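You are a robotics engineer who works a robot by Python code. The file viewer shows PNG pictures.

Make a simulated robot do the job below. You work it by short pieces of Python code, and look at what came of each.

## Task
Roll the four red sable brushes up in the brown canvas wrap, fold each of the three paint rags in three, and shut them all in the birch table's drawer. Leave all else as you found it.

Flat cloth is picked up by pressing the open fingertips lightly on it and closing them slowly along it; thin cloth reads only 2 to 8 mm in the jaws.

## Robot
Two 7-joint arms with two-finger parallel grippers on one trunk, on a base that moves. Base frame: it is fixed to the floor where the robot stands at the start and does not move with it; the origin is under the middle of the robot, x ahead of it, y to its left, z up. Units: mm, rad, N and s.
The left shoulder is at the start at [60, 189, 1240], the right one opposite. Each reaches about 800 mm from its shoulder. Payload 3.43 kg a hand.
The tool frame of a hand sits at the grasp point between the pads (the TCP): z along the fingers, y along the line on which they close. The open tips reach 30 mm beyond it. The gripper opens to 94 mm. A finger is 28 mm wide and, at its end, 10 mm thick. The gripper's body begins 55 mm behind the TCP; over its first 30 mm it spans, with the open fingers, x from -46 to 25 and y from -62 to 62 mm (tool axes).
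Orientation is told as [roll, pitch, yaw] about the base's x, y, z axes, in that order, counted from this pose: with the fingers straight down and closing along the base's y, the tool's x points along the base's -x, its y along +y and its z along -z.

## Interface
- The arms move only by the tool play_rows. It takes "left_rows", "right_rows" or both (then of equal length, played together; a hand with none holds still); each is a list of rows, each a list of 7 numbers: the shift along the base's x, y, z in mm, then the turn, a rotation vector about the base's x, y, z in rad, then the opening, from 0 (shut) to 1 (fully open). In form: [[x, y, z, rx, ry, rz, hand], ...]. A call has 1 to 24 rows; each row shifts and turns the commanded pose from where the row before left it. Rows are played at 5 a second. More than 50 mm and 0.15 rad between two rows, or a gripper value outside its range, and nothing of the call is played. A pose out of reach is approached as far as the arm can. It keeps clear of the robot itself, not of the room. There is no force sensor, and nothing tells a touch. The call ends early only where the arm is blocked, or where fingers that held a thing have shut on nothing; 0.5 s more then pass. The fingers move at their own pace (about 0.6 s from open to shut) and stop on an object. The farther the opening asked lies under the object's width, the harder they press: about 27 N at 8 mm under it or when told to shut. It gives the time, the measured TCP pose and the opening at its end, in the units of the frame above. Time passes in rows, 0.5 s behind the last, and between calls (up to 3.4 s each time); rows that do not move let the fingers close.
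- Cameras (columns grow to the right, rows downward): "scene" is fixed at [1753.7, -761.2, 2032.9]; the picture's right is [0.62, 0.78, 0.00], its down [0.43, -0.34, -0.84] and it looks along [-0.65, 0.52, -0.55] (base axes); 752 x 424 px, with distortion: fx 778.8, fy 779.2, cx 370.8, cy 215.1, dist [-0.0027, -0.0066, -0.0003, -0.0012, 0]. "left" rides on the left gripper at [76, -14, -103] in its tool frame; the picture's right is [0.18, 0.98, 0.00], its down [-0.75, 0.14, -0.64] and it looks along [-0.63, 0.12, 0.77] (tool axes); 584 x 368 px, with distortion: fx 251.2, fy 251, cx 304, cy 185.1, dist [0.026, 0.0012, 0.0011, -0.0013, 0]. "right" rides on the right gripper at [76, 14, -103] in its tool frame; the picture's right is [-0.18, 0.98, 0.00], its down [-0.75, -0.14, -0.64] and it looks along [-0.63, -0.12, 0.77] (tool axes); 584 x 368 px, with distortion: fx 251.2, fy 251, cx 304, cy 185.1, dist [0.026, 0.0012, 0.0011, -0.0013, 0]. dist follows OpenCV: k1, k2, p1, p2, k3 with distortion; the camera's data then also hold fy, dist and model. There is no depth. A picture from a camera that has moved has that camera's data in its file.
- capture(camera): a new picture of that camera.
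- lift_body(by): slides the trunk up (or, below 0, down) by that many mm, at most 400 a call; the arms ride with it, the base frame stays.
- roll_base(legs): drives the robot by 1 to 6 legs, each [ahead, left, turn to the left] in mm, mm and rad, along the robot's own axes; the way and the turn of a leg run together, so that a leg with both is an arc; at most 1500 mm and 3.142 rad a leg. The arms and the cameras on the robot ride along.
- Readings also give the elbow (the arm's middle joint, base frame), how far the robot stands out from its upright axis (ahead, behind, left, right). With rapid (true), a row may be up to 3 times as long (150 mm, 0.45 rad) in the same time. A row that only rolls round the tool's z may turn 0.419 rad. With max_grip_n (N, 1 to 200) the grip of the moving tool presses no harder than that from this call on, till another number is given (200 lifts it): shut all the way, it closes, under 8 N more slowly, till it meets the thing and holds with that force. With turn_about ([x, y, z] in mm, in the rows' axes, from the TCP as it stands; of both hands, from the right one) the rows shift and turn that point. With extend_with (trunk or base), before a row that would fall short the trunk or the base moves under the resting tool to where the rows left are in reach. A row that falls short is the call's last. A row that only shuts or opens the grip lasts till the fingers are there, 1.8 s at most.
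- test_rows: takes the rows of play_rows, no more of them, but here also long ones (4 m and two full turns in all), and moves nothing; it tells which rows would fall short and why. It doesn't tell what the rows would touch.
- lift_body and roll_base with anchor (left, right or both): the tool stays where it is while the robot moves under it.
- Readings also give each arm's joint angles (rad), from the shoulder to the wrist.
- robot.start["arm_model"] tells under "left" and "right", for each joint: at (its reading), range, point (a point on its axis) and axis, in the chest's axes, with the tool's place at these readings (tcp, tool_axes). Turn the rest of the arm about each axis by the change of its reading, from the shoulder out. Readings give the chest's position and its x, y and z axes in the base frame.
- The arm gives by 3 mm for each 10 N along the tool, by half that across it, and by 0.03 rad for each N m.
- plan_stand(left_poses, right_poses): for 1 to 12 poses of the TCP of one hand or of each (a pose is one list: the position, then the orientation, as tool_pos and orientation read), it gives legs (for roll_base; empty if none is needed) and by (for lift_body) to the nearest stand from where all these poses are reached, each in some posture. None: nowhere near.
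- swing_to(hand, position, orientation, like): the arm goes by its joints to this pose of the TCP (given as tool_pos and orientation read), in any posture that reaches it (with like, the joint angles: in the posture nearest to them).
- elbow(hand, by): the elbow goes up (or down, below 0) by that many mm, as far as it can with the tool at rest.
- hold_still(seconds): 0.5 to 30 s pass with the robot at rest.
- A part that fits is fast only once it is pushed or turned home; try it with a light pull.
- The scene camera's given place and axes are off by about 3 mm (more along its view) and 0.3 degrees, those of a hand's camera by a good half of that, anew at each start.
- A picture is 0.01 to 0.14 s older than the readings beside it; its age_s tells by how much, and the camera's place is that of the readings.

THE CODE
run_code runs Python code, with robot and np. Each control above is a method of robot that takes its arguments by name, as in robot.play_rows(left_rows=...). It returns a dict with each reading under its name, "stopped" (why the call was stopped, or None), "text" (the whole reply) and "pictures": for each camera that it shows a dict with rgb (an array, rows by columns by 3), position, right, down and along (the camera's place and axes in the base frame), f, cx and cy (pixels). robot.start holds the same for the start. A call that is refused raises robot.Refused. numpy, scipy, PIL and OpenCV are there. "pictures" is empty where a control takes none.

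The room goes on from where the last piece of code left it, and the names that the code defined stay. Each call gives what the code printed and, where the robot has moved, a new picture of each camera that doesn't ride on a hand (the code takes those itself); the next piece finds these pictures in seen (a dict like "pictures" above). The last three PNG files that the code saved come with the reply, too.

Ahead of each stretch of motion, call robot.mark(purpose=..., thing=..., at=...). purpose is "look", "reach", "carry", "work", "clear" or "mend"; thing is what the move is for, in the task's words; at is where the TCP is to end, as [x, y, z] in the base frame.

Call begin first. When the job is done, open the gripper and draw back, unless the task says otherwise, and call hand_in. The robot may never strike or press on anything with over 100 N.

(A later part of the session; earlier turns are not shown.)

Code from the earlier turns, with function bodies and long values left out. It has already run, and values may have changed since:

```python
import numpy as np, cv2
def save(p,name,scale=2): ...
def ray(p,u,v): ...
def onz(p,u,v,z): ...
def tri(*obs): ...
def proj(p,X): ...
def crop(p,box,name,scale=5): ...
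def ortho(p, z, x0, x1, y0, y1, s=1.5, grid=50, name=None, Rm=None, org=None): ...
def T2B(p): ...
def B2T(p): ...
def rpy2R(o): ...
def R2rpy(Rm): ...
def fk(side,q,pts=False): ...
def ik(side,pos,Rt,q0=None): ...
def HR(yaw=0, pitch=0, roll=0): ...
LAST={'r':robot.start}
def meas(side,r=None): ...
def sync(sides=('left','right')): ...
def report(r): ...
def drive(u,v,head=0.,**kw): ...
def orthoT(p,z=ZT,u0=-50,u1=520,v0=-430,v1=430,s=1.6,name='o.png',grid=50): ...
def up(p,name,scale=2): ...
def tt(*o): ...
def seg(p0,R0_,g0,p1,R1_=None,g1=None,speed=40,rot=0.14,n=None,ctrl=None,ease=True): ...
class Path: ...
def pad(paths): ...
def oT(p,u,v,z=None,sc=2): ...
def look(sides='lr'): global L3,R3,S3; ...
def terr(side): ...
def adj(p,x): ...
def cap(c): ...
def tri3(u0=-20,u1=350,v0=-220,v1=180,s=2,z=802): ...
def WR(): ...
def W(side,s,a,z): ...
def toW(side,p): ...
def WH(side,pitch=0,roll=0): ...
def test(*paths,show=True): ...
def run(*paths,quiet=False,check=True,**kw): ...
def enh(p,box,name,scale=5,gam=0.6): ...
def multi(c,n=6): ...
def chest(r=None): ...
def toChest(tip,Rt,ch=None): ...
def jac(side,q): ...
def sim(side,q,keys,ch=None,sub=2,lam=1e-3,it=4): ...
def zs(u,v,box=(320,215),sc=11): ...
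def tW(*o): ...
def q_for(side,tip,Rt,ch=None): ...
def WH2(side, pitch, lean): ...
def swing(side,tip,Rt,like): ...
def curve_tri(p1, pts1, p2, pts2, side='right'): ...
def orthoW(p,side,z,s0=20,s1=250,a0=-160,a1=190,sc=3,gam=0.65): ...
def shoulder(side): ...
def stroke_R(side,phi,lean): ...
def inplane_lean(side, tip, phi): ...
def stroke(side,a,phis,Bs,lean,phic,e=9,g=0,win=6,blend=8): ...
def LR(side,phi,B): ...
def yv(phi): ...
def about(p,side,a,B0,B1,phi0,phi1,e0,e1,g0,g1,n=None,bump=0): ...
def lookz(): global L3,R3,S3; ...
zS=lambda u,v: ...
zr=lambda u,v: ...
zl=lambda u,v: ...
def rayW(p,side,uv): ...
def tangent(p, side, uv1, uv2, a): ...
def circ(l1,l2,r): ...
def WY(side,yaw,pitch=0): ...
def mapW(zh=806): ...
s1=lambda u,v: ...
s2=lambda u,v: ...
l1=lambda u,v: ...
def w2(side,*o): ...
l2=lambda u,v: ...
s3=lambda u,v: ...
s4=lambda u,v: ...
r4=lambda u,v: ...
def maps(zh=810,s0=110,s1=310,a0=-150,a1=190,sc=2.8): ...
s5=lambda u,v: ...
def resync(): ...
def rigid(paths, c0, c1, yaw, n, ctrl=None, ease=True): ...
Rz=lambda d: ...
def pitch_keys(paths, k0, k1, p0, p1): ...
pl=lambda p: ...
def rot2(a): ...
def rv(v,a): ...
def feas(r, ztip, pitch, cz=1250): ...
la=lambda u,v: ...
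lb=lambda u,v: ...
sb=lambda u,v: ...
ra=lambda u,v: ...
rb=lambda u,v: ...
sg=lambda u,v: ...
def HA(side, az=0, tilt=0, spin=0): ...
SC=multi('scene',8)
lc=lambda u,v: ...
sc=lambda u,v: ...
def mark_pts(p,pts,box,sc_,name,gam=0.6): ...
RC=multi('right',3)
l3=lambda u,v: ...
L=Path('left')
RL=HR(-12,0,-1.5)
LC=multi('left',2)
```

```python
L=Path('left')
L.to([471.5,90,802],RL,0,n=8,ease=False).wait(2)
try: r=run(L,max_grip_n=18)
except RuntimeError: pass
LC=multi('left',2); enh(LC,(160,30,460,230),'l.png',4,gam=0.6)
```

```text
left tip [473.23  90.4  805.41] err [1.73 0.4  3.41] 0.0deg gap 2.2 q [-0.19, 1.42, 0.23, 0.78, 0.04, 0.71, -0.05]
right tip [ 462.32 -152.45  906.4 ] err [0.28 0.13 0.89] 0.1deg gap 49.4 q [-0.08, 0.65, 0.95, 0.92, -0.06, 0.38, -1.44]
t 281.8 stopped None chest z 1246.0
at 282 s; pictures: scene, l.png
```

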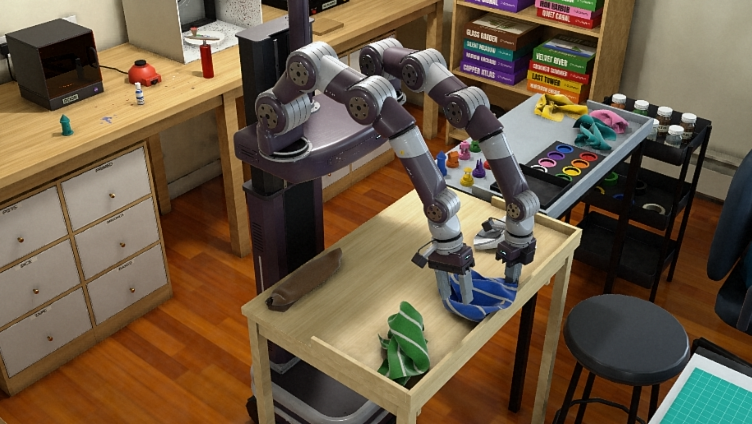

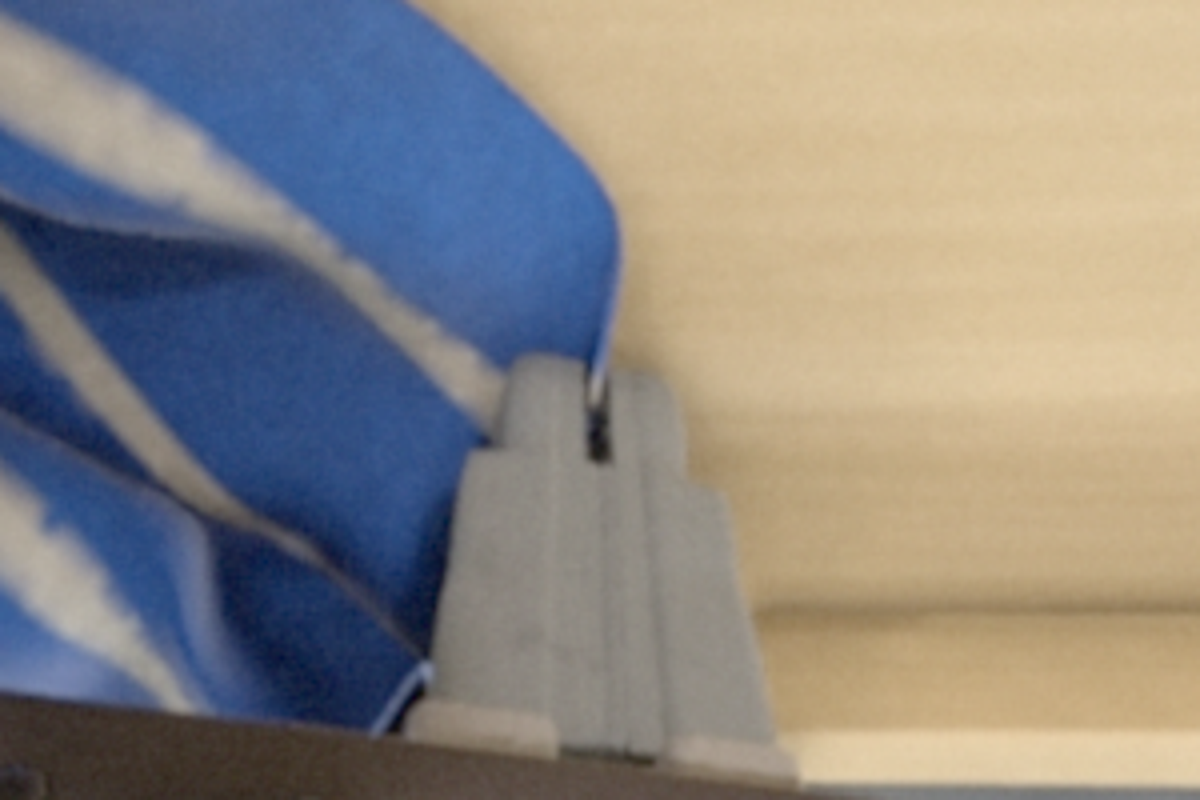

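```python
L=Path('left'); RL=HR(-80,-12,0)
L.to([410,125,1030],RL,0,n=11,ctrl=[[470,95,900]])
print(np.round(sim('left',LAST['r']['left_joint angles'],L.k)[[0,3,6,-1]],2))
robot.mark(purpose='work',thing='blue paint rag',at=T2B([410,125,1060]).tolist())
r=run(L,max_grip_n=18)
def views(sbox=(400,150,570,340),ssc=6,n=3,gam=0.6):
    global SC,RC,LC,sv,rv_,lv
    SC=multi('scene',n); RC=multi('right',2); LC=multi('left',2)
    enh(SC,sbox,'s.png',ssc,gam=gam); enh(RC,(0,0,584,280),'r.png',2,gam=gam); enh(LC,(0,0,584,280),'l.png',2,gam=gam)
    sv=lambda u,v,S=SC:(S,*zs(u,v,sbox[:2],ssc)); rv_=lambda u,v,S=RC:(S,*zs(u,v,(0,0),2)); lv=lambda u,v,S=LC:(S,*zs(u,v,(0,0),2))
views()
```

```text
[[-0.19  1.35  0.26  0.84  0.02  0.67 -0.14  0.  ]
 [-0.2   1.06  0.37  1.07 -0.05  0.57 -0.4   0.  ]
 [-0.19  0.75  0.44  1.34 -0.09  0.49 -0.69  0.  ]
 [-0.16  0.44  0.47  1.6  -0.08  0.42 -1.16  0.  ]]
left tip [ 410.42  124.67 1030.84] err [ 0.42 -0.33  0.84] 0.2deg gap 2.2 q [-0.17, 0.43, 0.48, 1.6, -0.08, 0.42, -1.16]
right tip [ 462.52 -152.49  906.2 ] err [0.47 0.09 0.69] 0.1deg gap 49.4 q [-0.08, 0.65, 0.95, 0.92, -0.06, 0.38, -1.44]
t 285.1 stopped None chest z 1246.0
at 286 s; pictures: scene, s.png, r.png, l.png
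```

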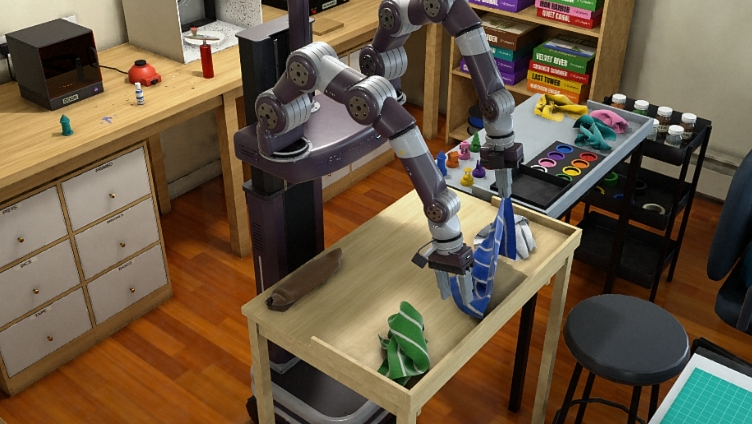

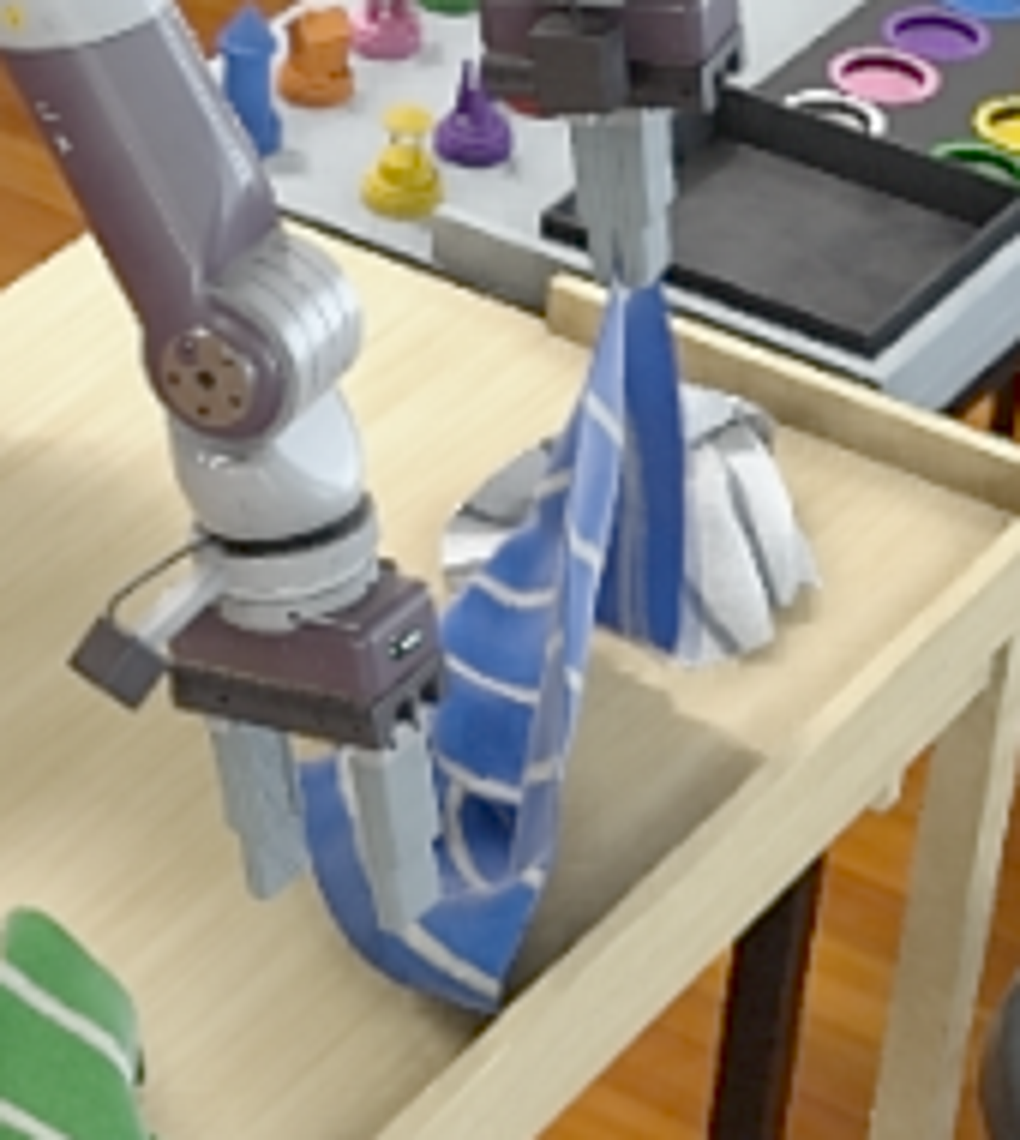

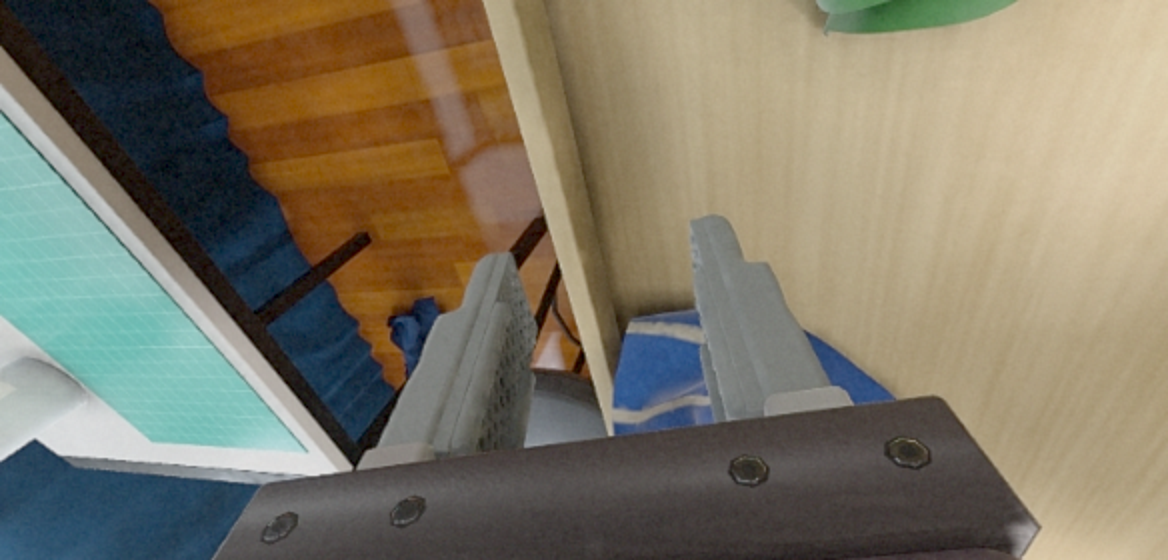

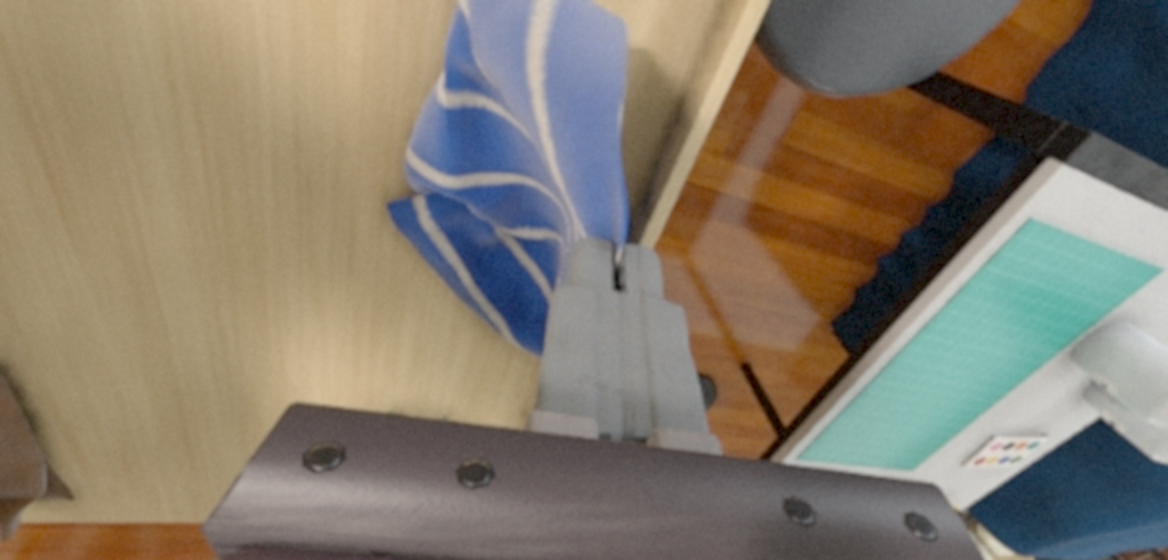

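```python
L=Path('left'); R=Path('right'); RL=HR(-85,-5,0)
L.to([290,135,1035],RL,0,n=7)
R.to([435,-110,915],HR(90,-8,0),50,n=7)
for s,P in (('left',L),('right',R)):
    print(s,np.round(sim(s,LAST['r'][s+'_joint angles'],P.k)[[0,3,-1]],2))
robot.mark(purpose='work',thing='blue paint rag',at=T2B([290,135,1065]).tolist())
r=run(L,R,max_grip_n=18)
views((380,140,550,330))
```

```text
left [[-0.16  0.41  0.49  1.64 -0.07  0.42 -1.18  0.  ]
 [-0.17  0.27  0.54  1.81 -0.06  0.38 -1.22  0.  ]
 [-0.18  0.17  0.57  1.95 -0.04  0.37 -1.27  0.  ]]
right [[-0.09  0.65  0.94  0.91 -0.06  0.4  -1.42  0.  ]
 [-0.14  0.64  0.94  0.93 -0.06  0.46 -1.38  0.  ]
 [-0.17  0.63  0.92  0.94 -0.05  0.51 -1.35  0.  ]]
left tip [ 290.15  134.6  1036.5 ] err [ 0.15 -0.4   1.5 ] 0.3deg gap 2.2 q [-0.19, 0.14, 0.57, 1.95, -0.03, 0.4, -1.26]
right tip [ 436.1  -109.71  915.81] err [1.1  0.29 0.81] 0.3deg gap 49.4 q [-0.17, 0.61, 0.92, 0.95, -0.05, 0.52, -1.35]
t 288.4 stopped None chest z 1239.8
at 290 s; pictures: scene, s.png, r.png, l.png
```

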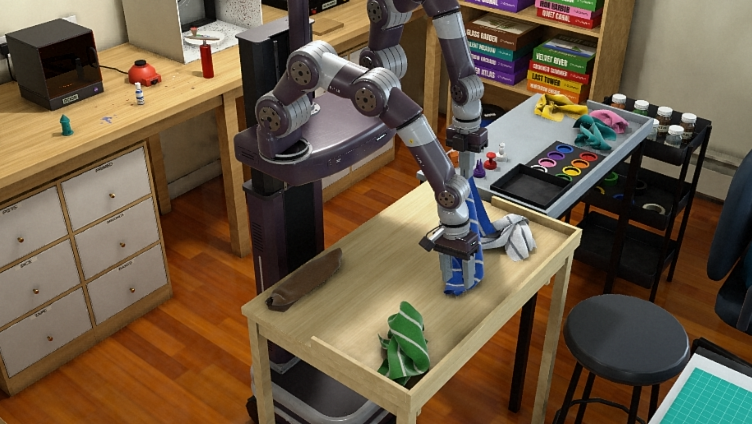

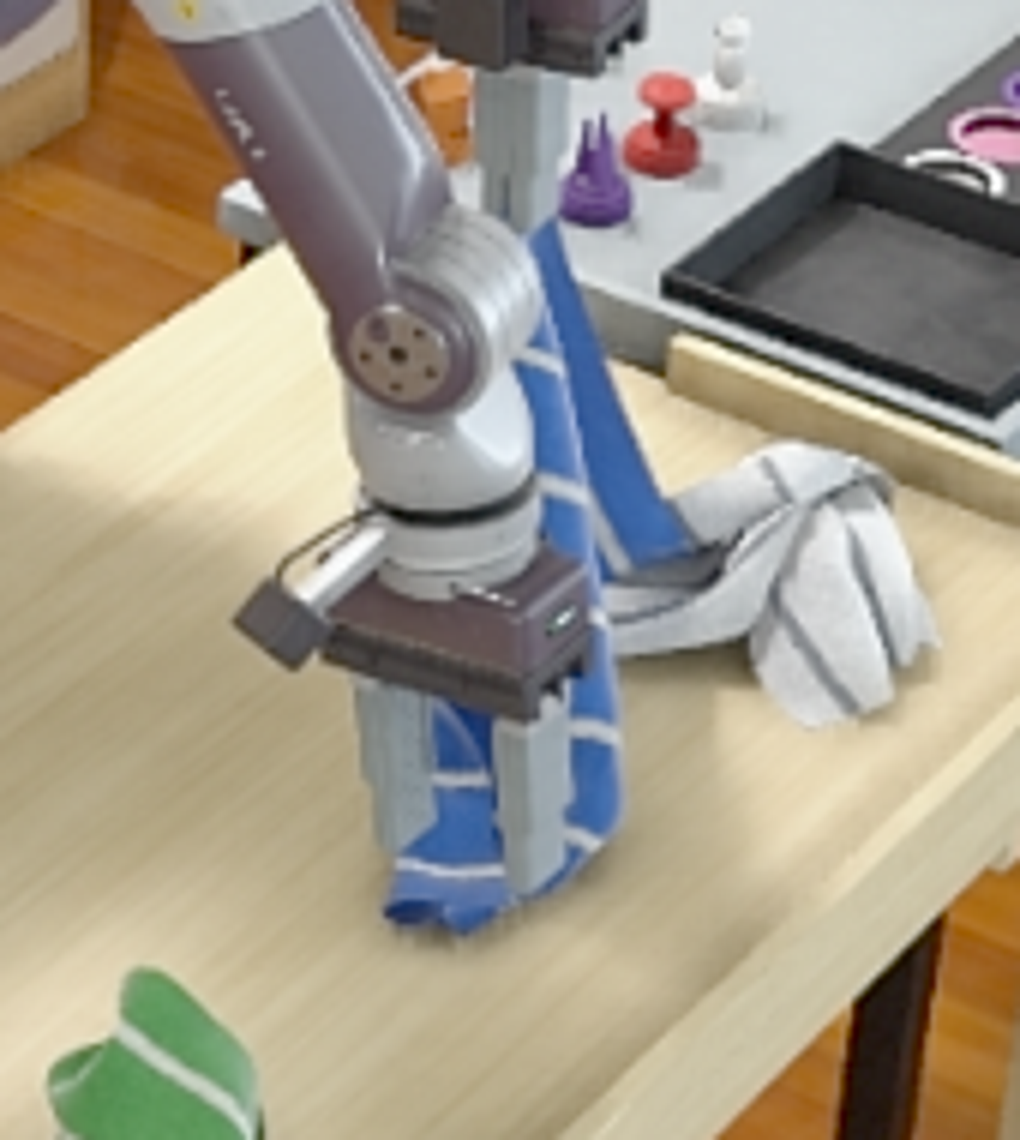

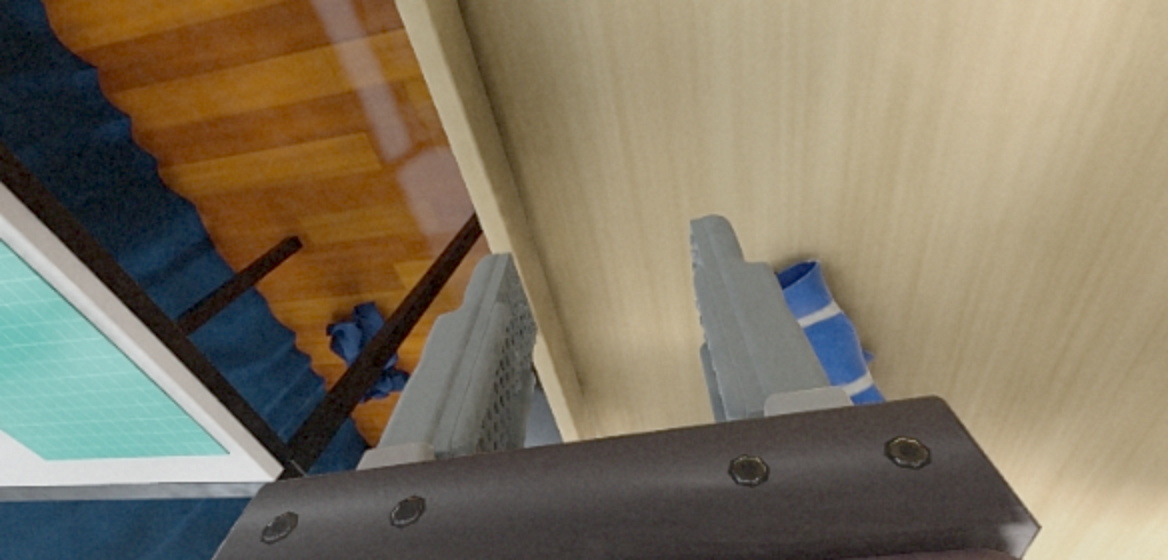

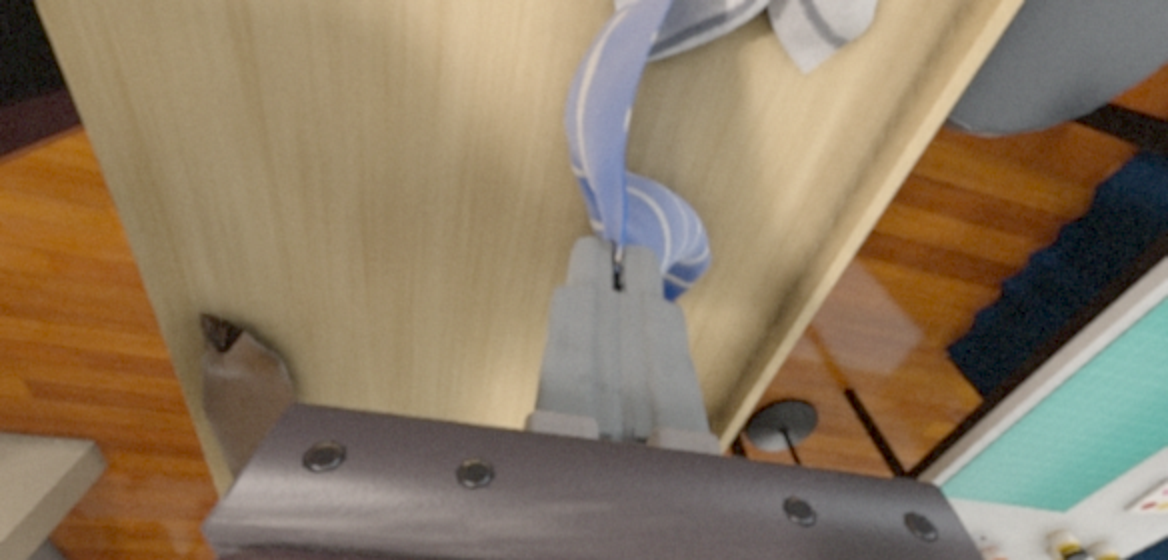

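```python
def along_ray(ob,zs_,others):
    for z in zs_:
        X=onz(*ob,z); print(z,B2T(X),[np.round(proj(p,X)[0]*2) for p in others], 'dist to L tip %.0f'%np.linalg.norm(B2T(X)-meas('left')[0]))
along_ray(sv(700,545),range(820,940,15),[LC,RC])
print('E?',tt(sv(388,912),rv_(818,262)))
enh(multi('scene',8),(455,170,540,265),'s.png',12,gam=0.6)
```

```text
820 [326.94 253.79 820.  ] [array([ 712., -150.]), array([829., 581.])] dist to L tip 250
835 [337.55 233.94 835.  ] [array([722., -86.]), array([820., 587.])] dist to L tip 230
850 [348.16 214.08 850.  ] [array([732., -25.]), array([811., 592.])] dist to L tip 211
865 [358.76 194.23 865.  ] [array([742.,  33.]), array([800., 599.])] dist to L tip 194
880 [369.37 174.37 880.  ] [array([751.,  89.]), array([788., 606.])] dist to L tip 180
895 [379.98 154.52 895.  ] [array([760., 143.]), array([775., 615.])] dist to L tip 169
910 [390.58 134.66 910.  ] [array([769., 195.]), array([760., 624.])] dist to L tip 162
925 [401.19 114.81 925.  ] [array([778., 246.]), array([742., 636.])] dist to L tip 159
E? (array([353.63, -40.06, 800.07]), [1.1, 1.1])
at 290 s; pictures: s.png
```

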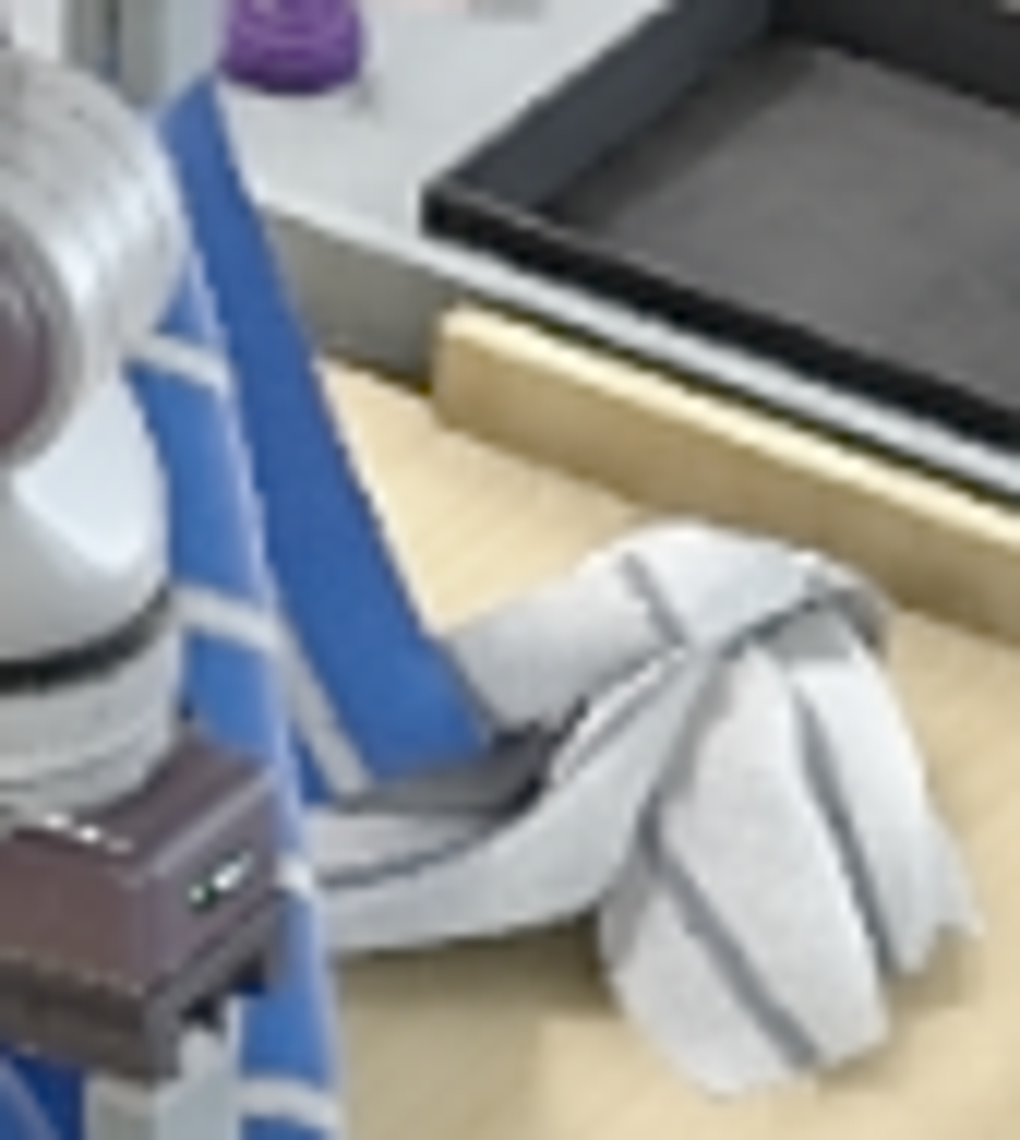

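```python
robot.mark(purpose='work',thing='blue paint rag',at=T2B([320,50,1260]).tolist())
r=drive(-290,5,anchor='left')
resync()
L=Path('left'); R=Path('right')
RL=HR(15,-25,0)
L.to([325,55,1225],RL,0,n=14,ctrl=[[290,120,1160]])
RR=Rz(22)@HR(0,-22,0)
R.to([150,-40,1030],RR,50,n=14,ctrl=[[190,-130,960]])
print(test(L,R))
for s,P in (('left',L),('right',R)):
    print(s,np.round(sim(s,LAST['r'][s+'_joint angles'],P.k)[[0,4,9,-1]],2))
```

```text
left tip [ 290.68  134.05 1036.62] err [0. 0. 0.] 0.0deg gap 2.2 q [-0.12, 0.74, 0.28, 1.2, -0.02, 0.83, -1.36]
right tip [ 245.14 -110.3   916.31] err [0. 0. 0.] 0.0deg gap 49.4 q [-0.17, 0.6, 0.93, 0.96, -0.05, 0.52, -1.35]
t 294.0 stopped None chest z 1239.7
robot T [-285.91    1.1     0.  ] -0.008
every row is in reach
True
left [[-0.11  0.72  0.29  1.21  0.01  0.81 -1.27  0.  ]
 [-0.11  0.57  0.28  1.3   0.07  0.78 -0.81  0.  ]
 [-0.19  0.48  0.21  1.28  0.    0.81 -0.05  0.  ]
 [-0.29  0.5   0.17  1.19 -0.16  0.86  0.63  0.  ]]
right [[-0.16  0.56  0.95  0.99 -0.02  0.49 -1.31  0.  ]
 [-0.15  0.31  1.06  1.19  0.13  0.38 -1.11  0.  ]
 [-0.26  0.03  1.09  1.45  0.2   0.27 -0.65  0.  ]
 [-0.37 -0.05  1.02  1.61  0.02  0.17 -0.04  0.  ]]
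at 294 s; pictures: scene
```

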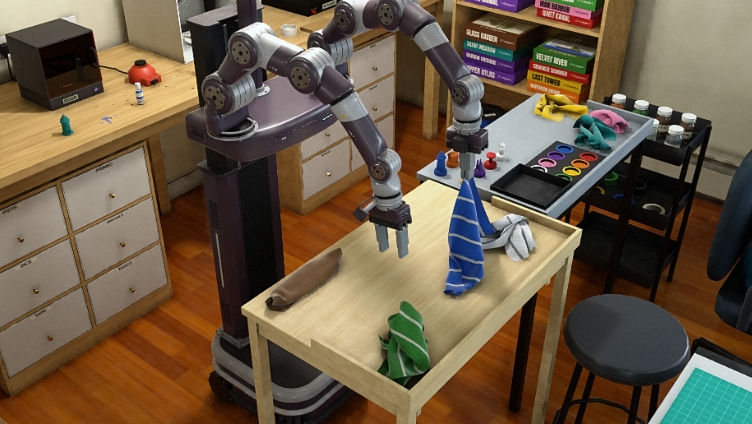

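```python
r=run(L,R,max_grip_n=18)
views((380,60,550,310),5)
```

```text
left tip [ 324.83   54.26 1225.84] err [-0.17 -0.74  0.84] 0.4deg gap 2.2 q [-0.3, 0.49, 0.18, 1.2, -0.17, 0.86, 0.65]
right tip [ 150.24  -39.62 1031.48] err [0.24 0.38 1.48] 0.1deg gap 49.4 q [-0.37, -0.05, 1.01, 1.63, 0.05, 0.17, -0.07]
t 298.0 stopped None chest z 1239.7
at 299 s; pictures: scene, s.png, r.png, l.png
```

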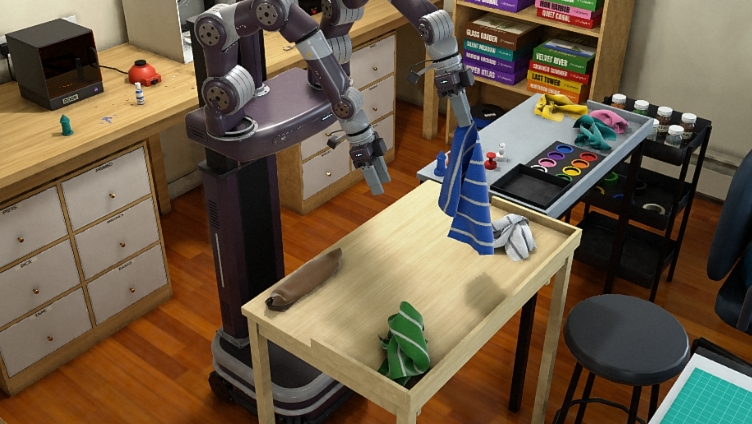

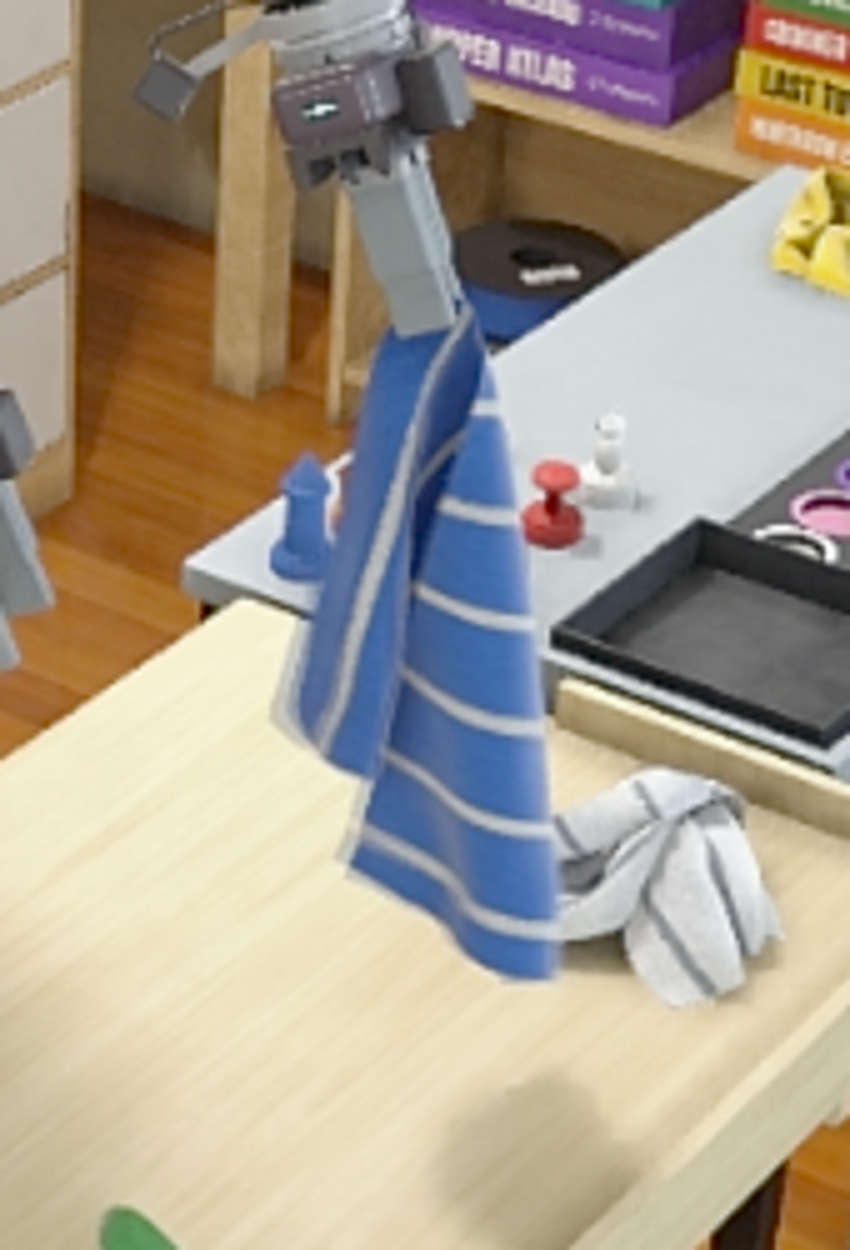

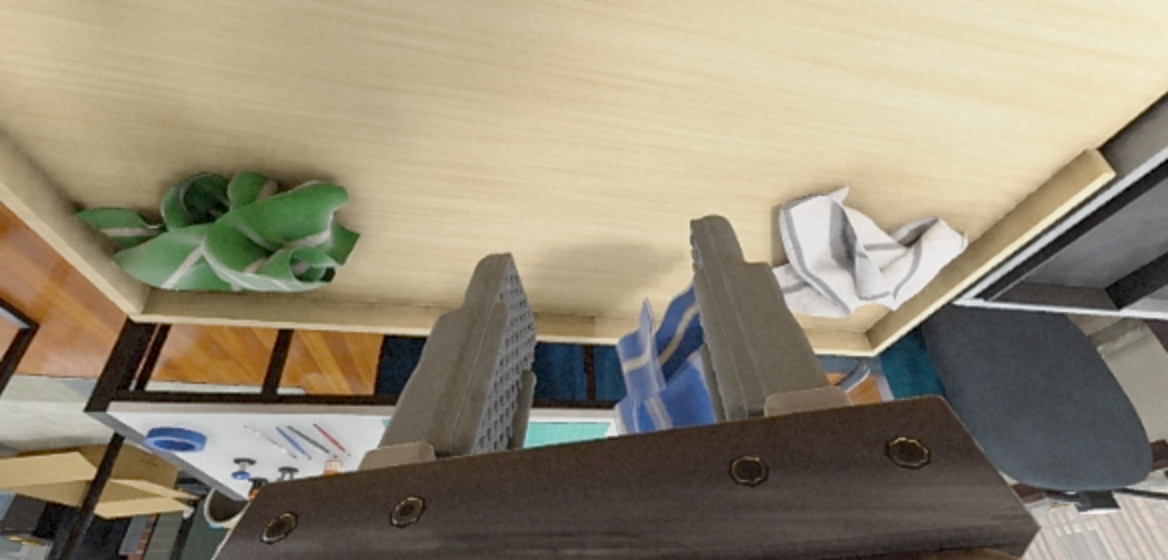

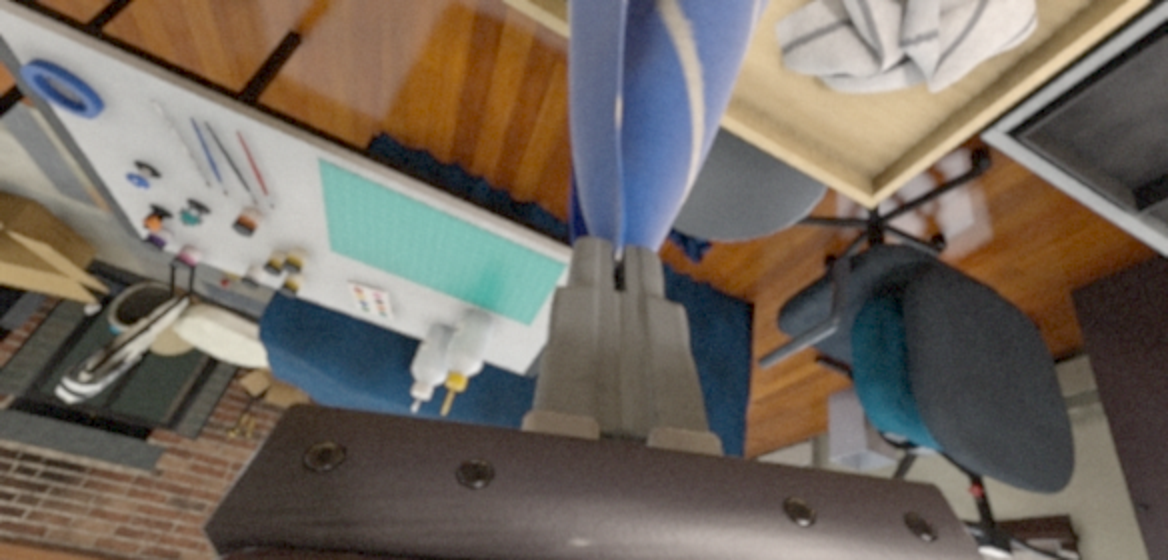

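```python
views((420,110,510,270),7,n=2)
enh(RC,(270,100,400,230),'r.png',7,gam=0.6)
```

```text
at 301 s; pictures: s.png, l.png, r.png
```

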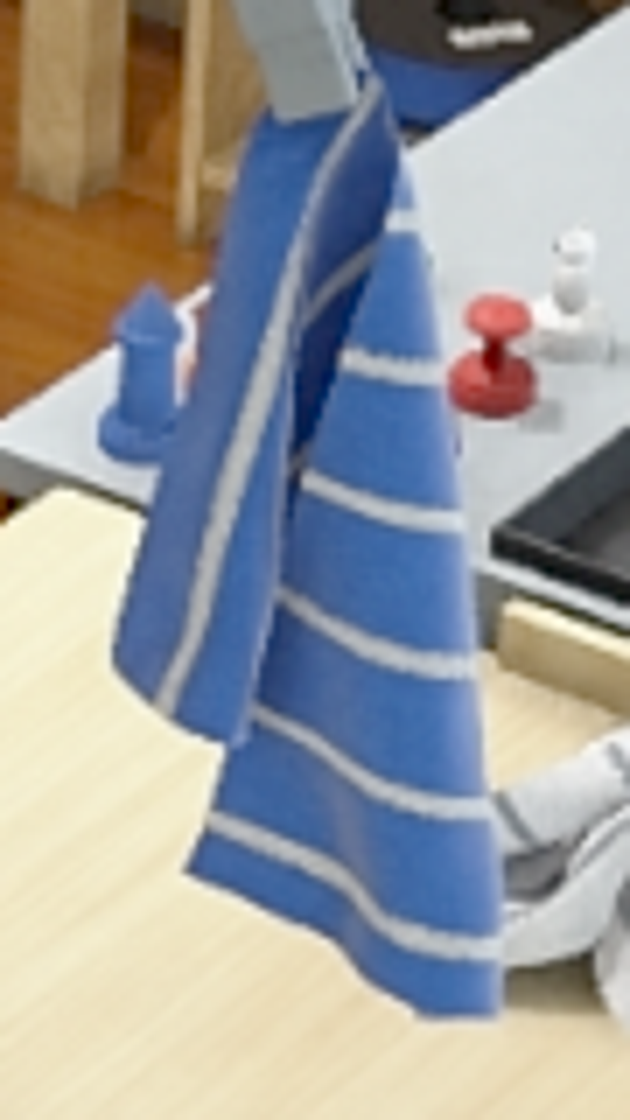

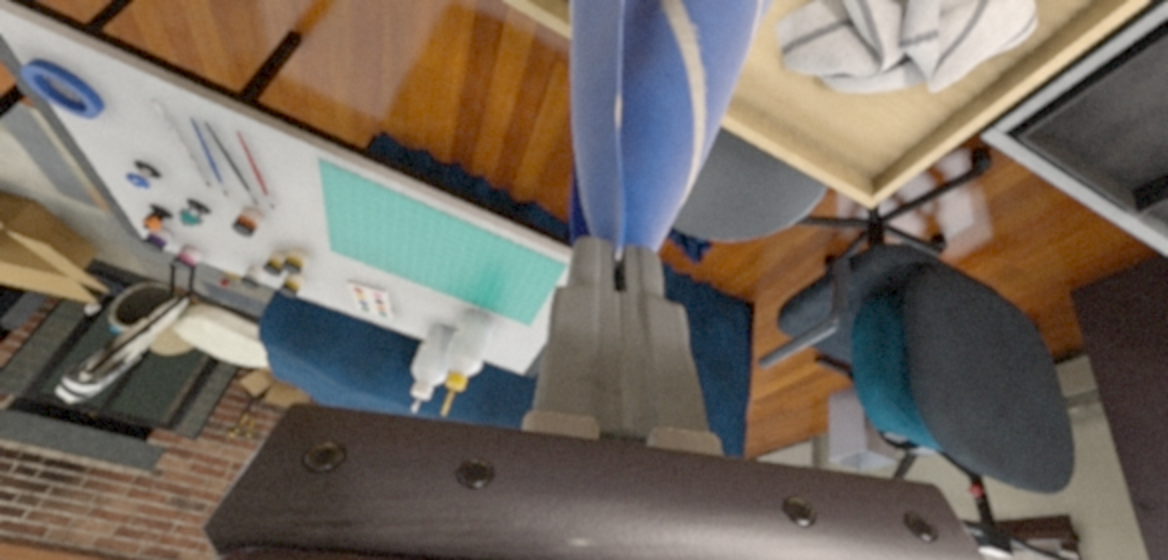

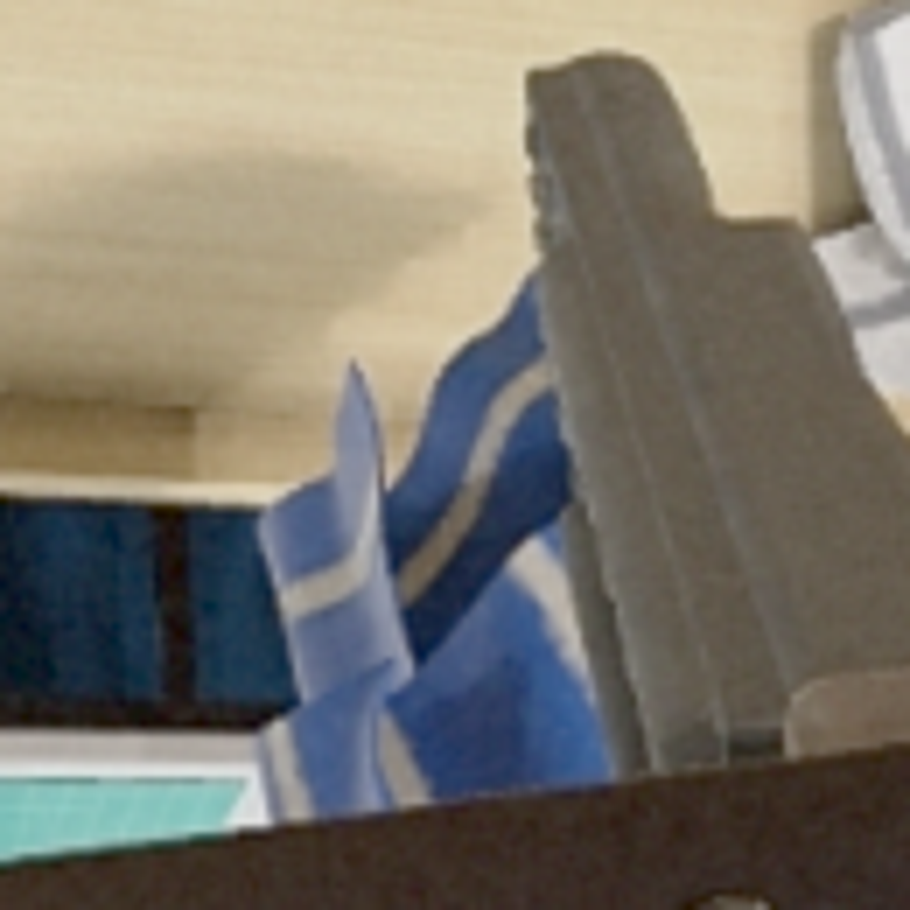

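```python
r7=lambda u,v:(RC,*zs(u,v,(270,100),7))
print('B',tt(sv(112,662),r7(392,662)))
print('stripe end',tt(sv(165,712),r7(274,730)))
print('E',tt(sv(188,870),r7(352,360)))
for z in range(980,1040,10):
    X=onz(*sv(112,662),z); print(B2T(X), np.round((proj(RC,X)[0]-[270,100]+.5)*7), np.round(proj(LC,X)[0]*2), round(np.linalg.norm(B2T(X)-meas('left')[0])))
```

```text
B (array([ 277.93,   16.41, 1002.71]), [1.2, 1.2])
stripe end (array([ 309.38,    4.08, 1000.63]), [1.0, 1.0])
E (array([307.54,  26.95, 919.98]), [1.7, 1.7])
[257.35  48.5  980.  ] [606. 493.] [ 782. -320.] 255
[266.16  35.2  990.  ] [520. 569.] [ 737. -301.] 244
[ 274.96   21.91 1000.  ] [433. 646.] [ 692. -283.] 234
[ 283.76    8.61 1010.  ] [346. 723.] [ 647. -264.] 224
[ 292.57   -4.69 1020.  ] [259. 799.] [ 602. -246.] 217
[ 301.37  -17.99 1030.  ] [172. 876.] [ 557. -228.] 210
at 301 s; pictures: none, as the robot has not moved
```

```python
unit=lambda v: np.array(v,float)/np.linalg.norm(v)
def flap_pose(B,xl,ys,t,sgn=1,px=24,py=10):
    # xl: along the long edge from the corner, ys: along the short edge; fingers point t deg from -ys towards xl
    xl=unit(xl); ys=unit(ys-xl*(xl@ys)); t=np.radians(t)
    z=-ys*np.cos(t)+xl*np.sin(t); x=sgn*(-ys*np.sin(t)-xl*np.cos(t)); y=np.cross(z,x)
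    return np.array(B)+px*xl+py*ys, np.stack([x,y,z],1)
Bp=np.array([278,16.4,1003.]); xl=np.array([31.4,-12.3,-2]); ys=np.array([34,34,219.])
for t in (45,60,75):
    tip,RG=flap_pose(Bp,xl,ys,t)
    R=Path('right'); L=Path('left')
    R.to(tip-60*RG[:,2],RG,40,n=9).to(tip,n=3)
    k=len(R.k)
    R.to([300,-115,1170],HR(90,-25,0),0,n=16)
    q=sim('right',LAST['r']['right_joint angles'],R.k); print(t,tip); print(np.round(q[[0,3,6,8,k-1,k+3,k+7,k+11,-1]],2))
```

```text
45 [ 301.56    9.28 1011.37]
[[-0.42 -0.06  1.08  1.54 -0.41  0.2   0.5   0.  ]
 [-0.56 -0.07  1.34  1.1  -0.78  0.49  1.11  0.  ]
 [-0.66  0.22  1.25  0.76 -0.88  0.78  1.4   0.  ]
 [-0.71  0.5   0.94  0.8  -0.96  0.93  1.6   0.  ]
 [-0.63  0.66  0.91  0.7  -1.    0.85  1.6   0.  ]
 [-0.54  0.42  0.96  0.95 -1.07  0.65  1.18  0.  ]
 [-0.41  0.28  0.8   1.24 -0.96  0.46  0.54  0.  ]
 [-0.27  0.33  0.43  1.49 -0.49  0.41 -0.46  0.  ]
 [-0.17  0.38  0.26  1.47 -0.13  0.6  -1.31  0.  ]]
60 [ 301.56    9.28 1011.37]
[[-0.43 -0.13  1.18  1.5  -0.5   0.19  0.59  0.  ]
 [-0.61 -0.23  1.62  0.96 -1.01  0.49  1.33  0.  ]
 [-0.74  0.11  1.59  0.57 -1.18  0.81  1.67  0.  ]
 [-0.79  0.67  0.61  1.28 -1.45  0.95  2.19  0.  ]
 [-0.69  0.81  0.59  1.16 -1.53  0.89  2.18  0.  ]
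 [-0.57  0.56  0.62  1.41 -1.76  0.66  1.89  0.  ]
 [-0.41  0.42  0.46  1.64 -1.77  0.38  1.35  0.  ]
 [-0.26  0.61 -0.16  1.92 -0.75  0.24 -0.21  0.  ]
 [-0.17  0.64 -0.25  1.76 -0.13  0.57 -1.31  0.  ]]
75 [ 301.56    9.28 1011.37]
[[-0.44 -0.21  1.29  1.44 -0.58  0.19  0.65  0.  ]
 [-0.65 -0.24  1.64  1.06 -1.42  0.5   1.75  0.  ]
 [-0.8   0.17  1.61  0.67 -1.56  0.89  2.07  0.  ]
 [-0.74  0.23  1.58  0.61 -1.56  0.96  2.1  48.57]
 [-0.72  0.23  1.58  0.61 -1.56  0.96  2.1  61.28]
 [-0.59  0.22  1.55  0.65 -1.82  0.74  1.82  0.  ]
 [-0.4  -0.03  1.35  1.05 -1.79  0.37  1.27  0.  ]
 [-0.24  0.49  0.05  1.88 -1.14  0.14  0.15  0.  ]
 [-0.17  0.65 -0.28  1.77 -0.13  0.57 -1.31  0.  ]]
at 301 s; pictures: none, as the robot has not moved
```

```python
tip,RG=flap_pose(Bp,[np.cos(np.radians(-5)),np.sin(np.radians(-5)),0],[0.15,0.08,1],55,px=22,py=10)
tip=tip+[0,-3,0]
R=Path('right'); R.to(tip-55*RG[:,2],RG,40,n=8)
R2=Path('right'); R2.k=list(R.k); R2.to(tip,n=3); k=len(R2.k); R2.to([300,-115,1170],HR(90,-25,0),0,n=16)
q=sim('right',LAST['r']['right_joint angles'],R2.k); print(tip); print(np.round(q[[0,3,5,7,k-1,k+3,k+7,k+11,-1]],2))
robot.mark(purpose='reach',thing='blue paint rag',at=T2B(tip-30*RG[:,2]).tolist())
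if q[:k,5].max()<0.9 and q[:,5].min()>0.1:
    r=run(R,max_grip_n=18)
    views((390,110,510,270),7,n=2); enh(RC,(170,30,450,230),'r.png',4,gam=0.6)
```

```text
[ 300.     12.4  1012.96]
[[-0.41 -0.12  1.15  1.53 -0.43  0.15  0.48  0.  ]
 [-0.54 -0.29  1.64  1.03 -1.11  0.33  1.35  0.  ]
 [-0.62 -0.14  1.65  0.86 -1.42  0.48  1.77  0.  ]
 [-0.68  0.03  1.65  0.68 -1.56  0.65  2.    0.  ]
 [-0.6   0.3   1.54  0.51 -1.62  0.6   2.    0.  ]
 [-0.47  0.11  1.42  0.84 -1.63  0.37  1.55  0.  ]
 [-0.33  0.2   0.83  1.39 -1.47  0.17  0.92  0.  ]
 [-0.22  0.64 -0.24  1.94 -0.3   0.23 -0.71  0.  ]
 [-0.17  0.66 -0.29  1.78 -0.13  0.57 -1.31  0.  ]]
left tip [ 325.01   54.63 1225.54] err [ 0.01 -0.37  0.54] 0.4deg gap 2.2 q [-0.3, 0.54, 0.06, 1.26, -0.17, 0.86, 0.65]
right tip [ 255.82   19.42 1045.22] err [0.45 0.19 0.85] 0.2deg gap 40.6 q [-0.68, 0.03, 1.59, 0.76, -1.59, 0.66, 2.04]
t 304.0 stopped None chest z 1235.9
at 304 s; pictures: scene, s.png, l.png, r.png
```

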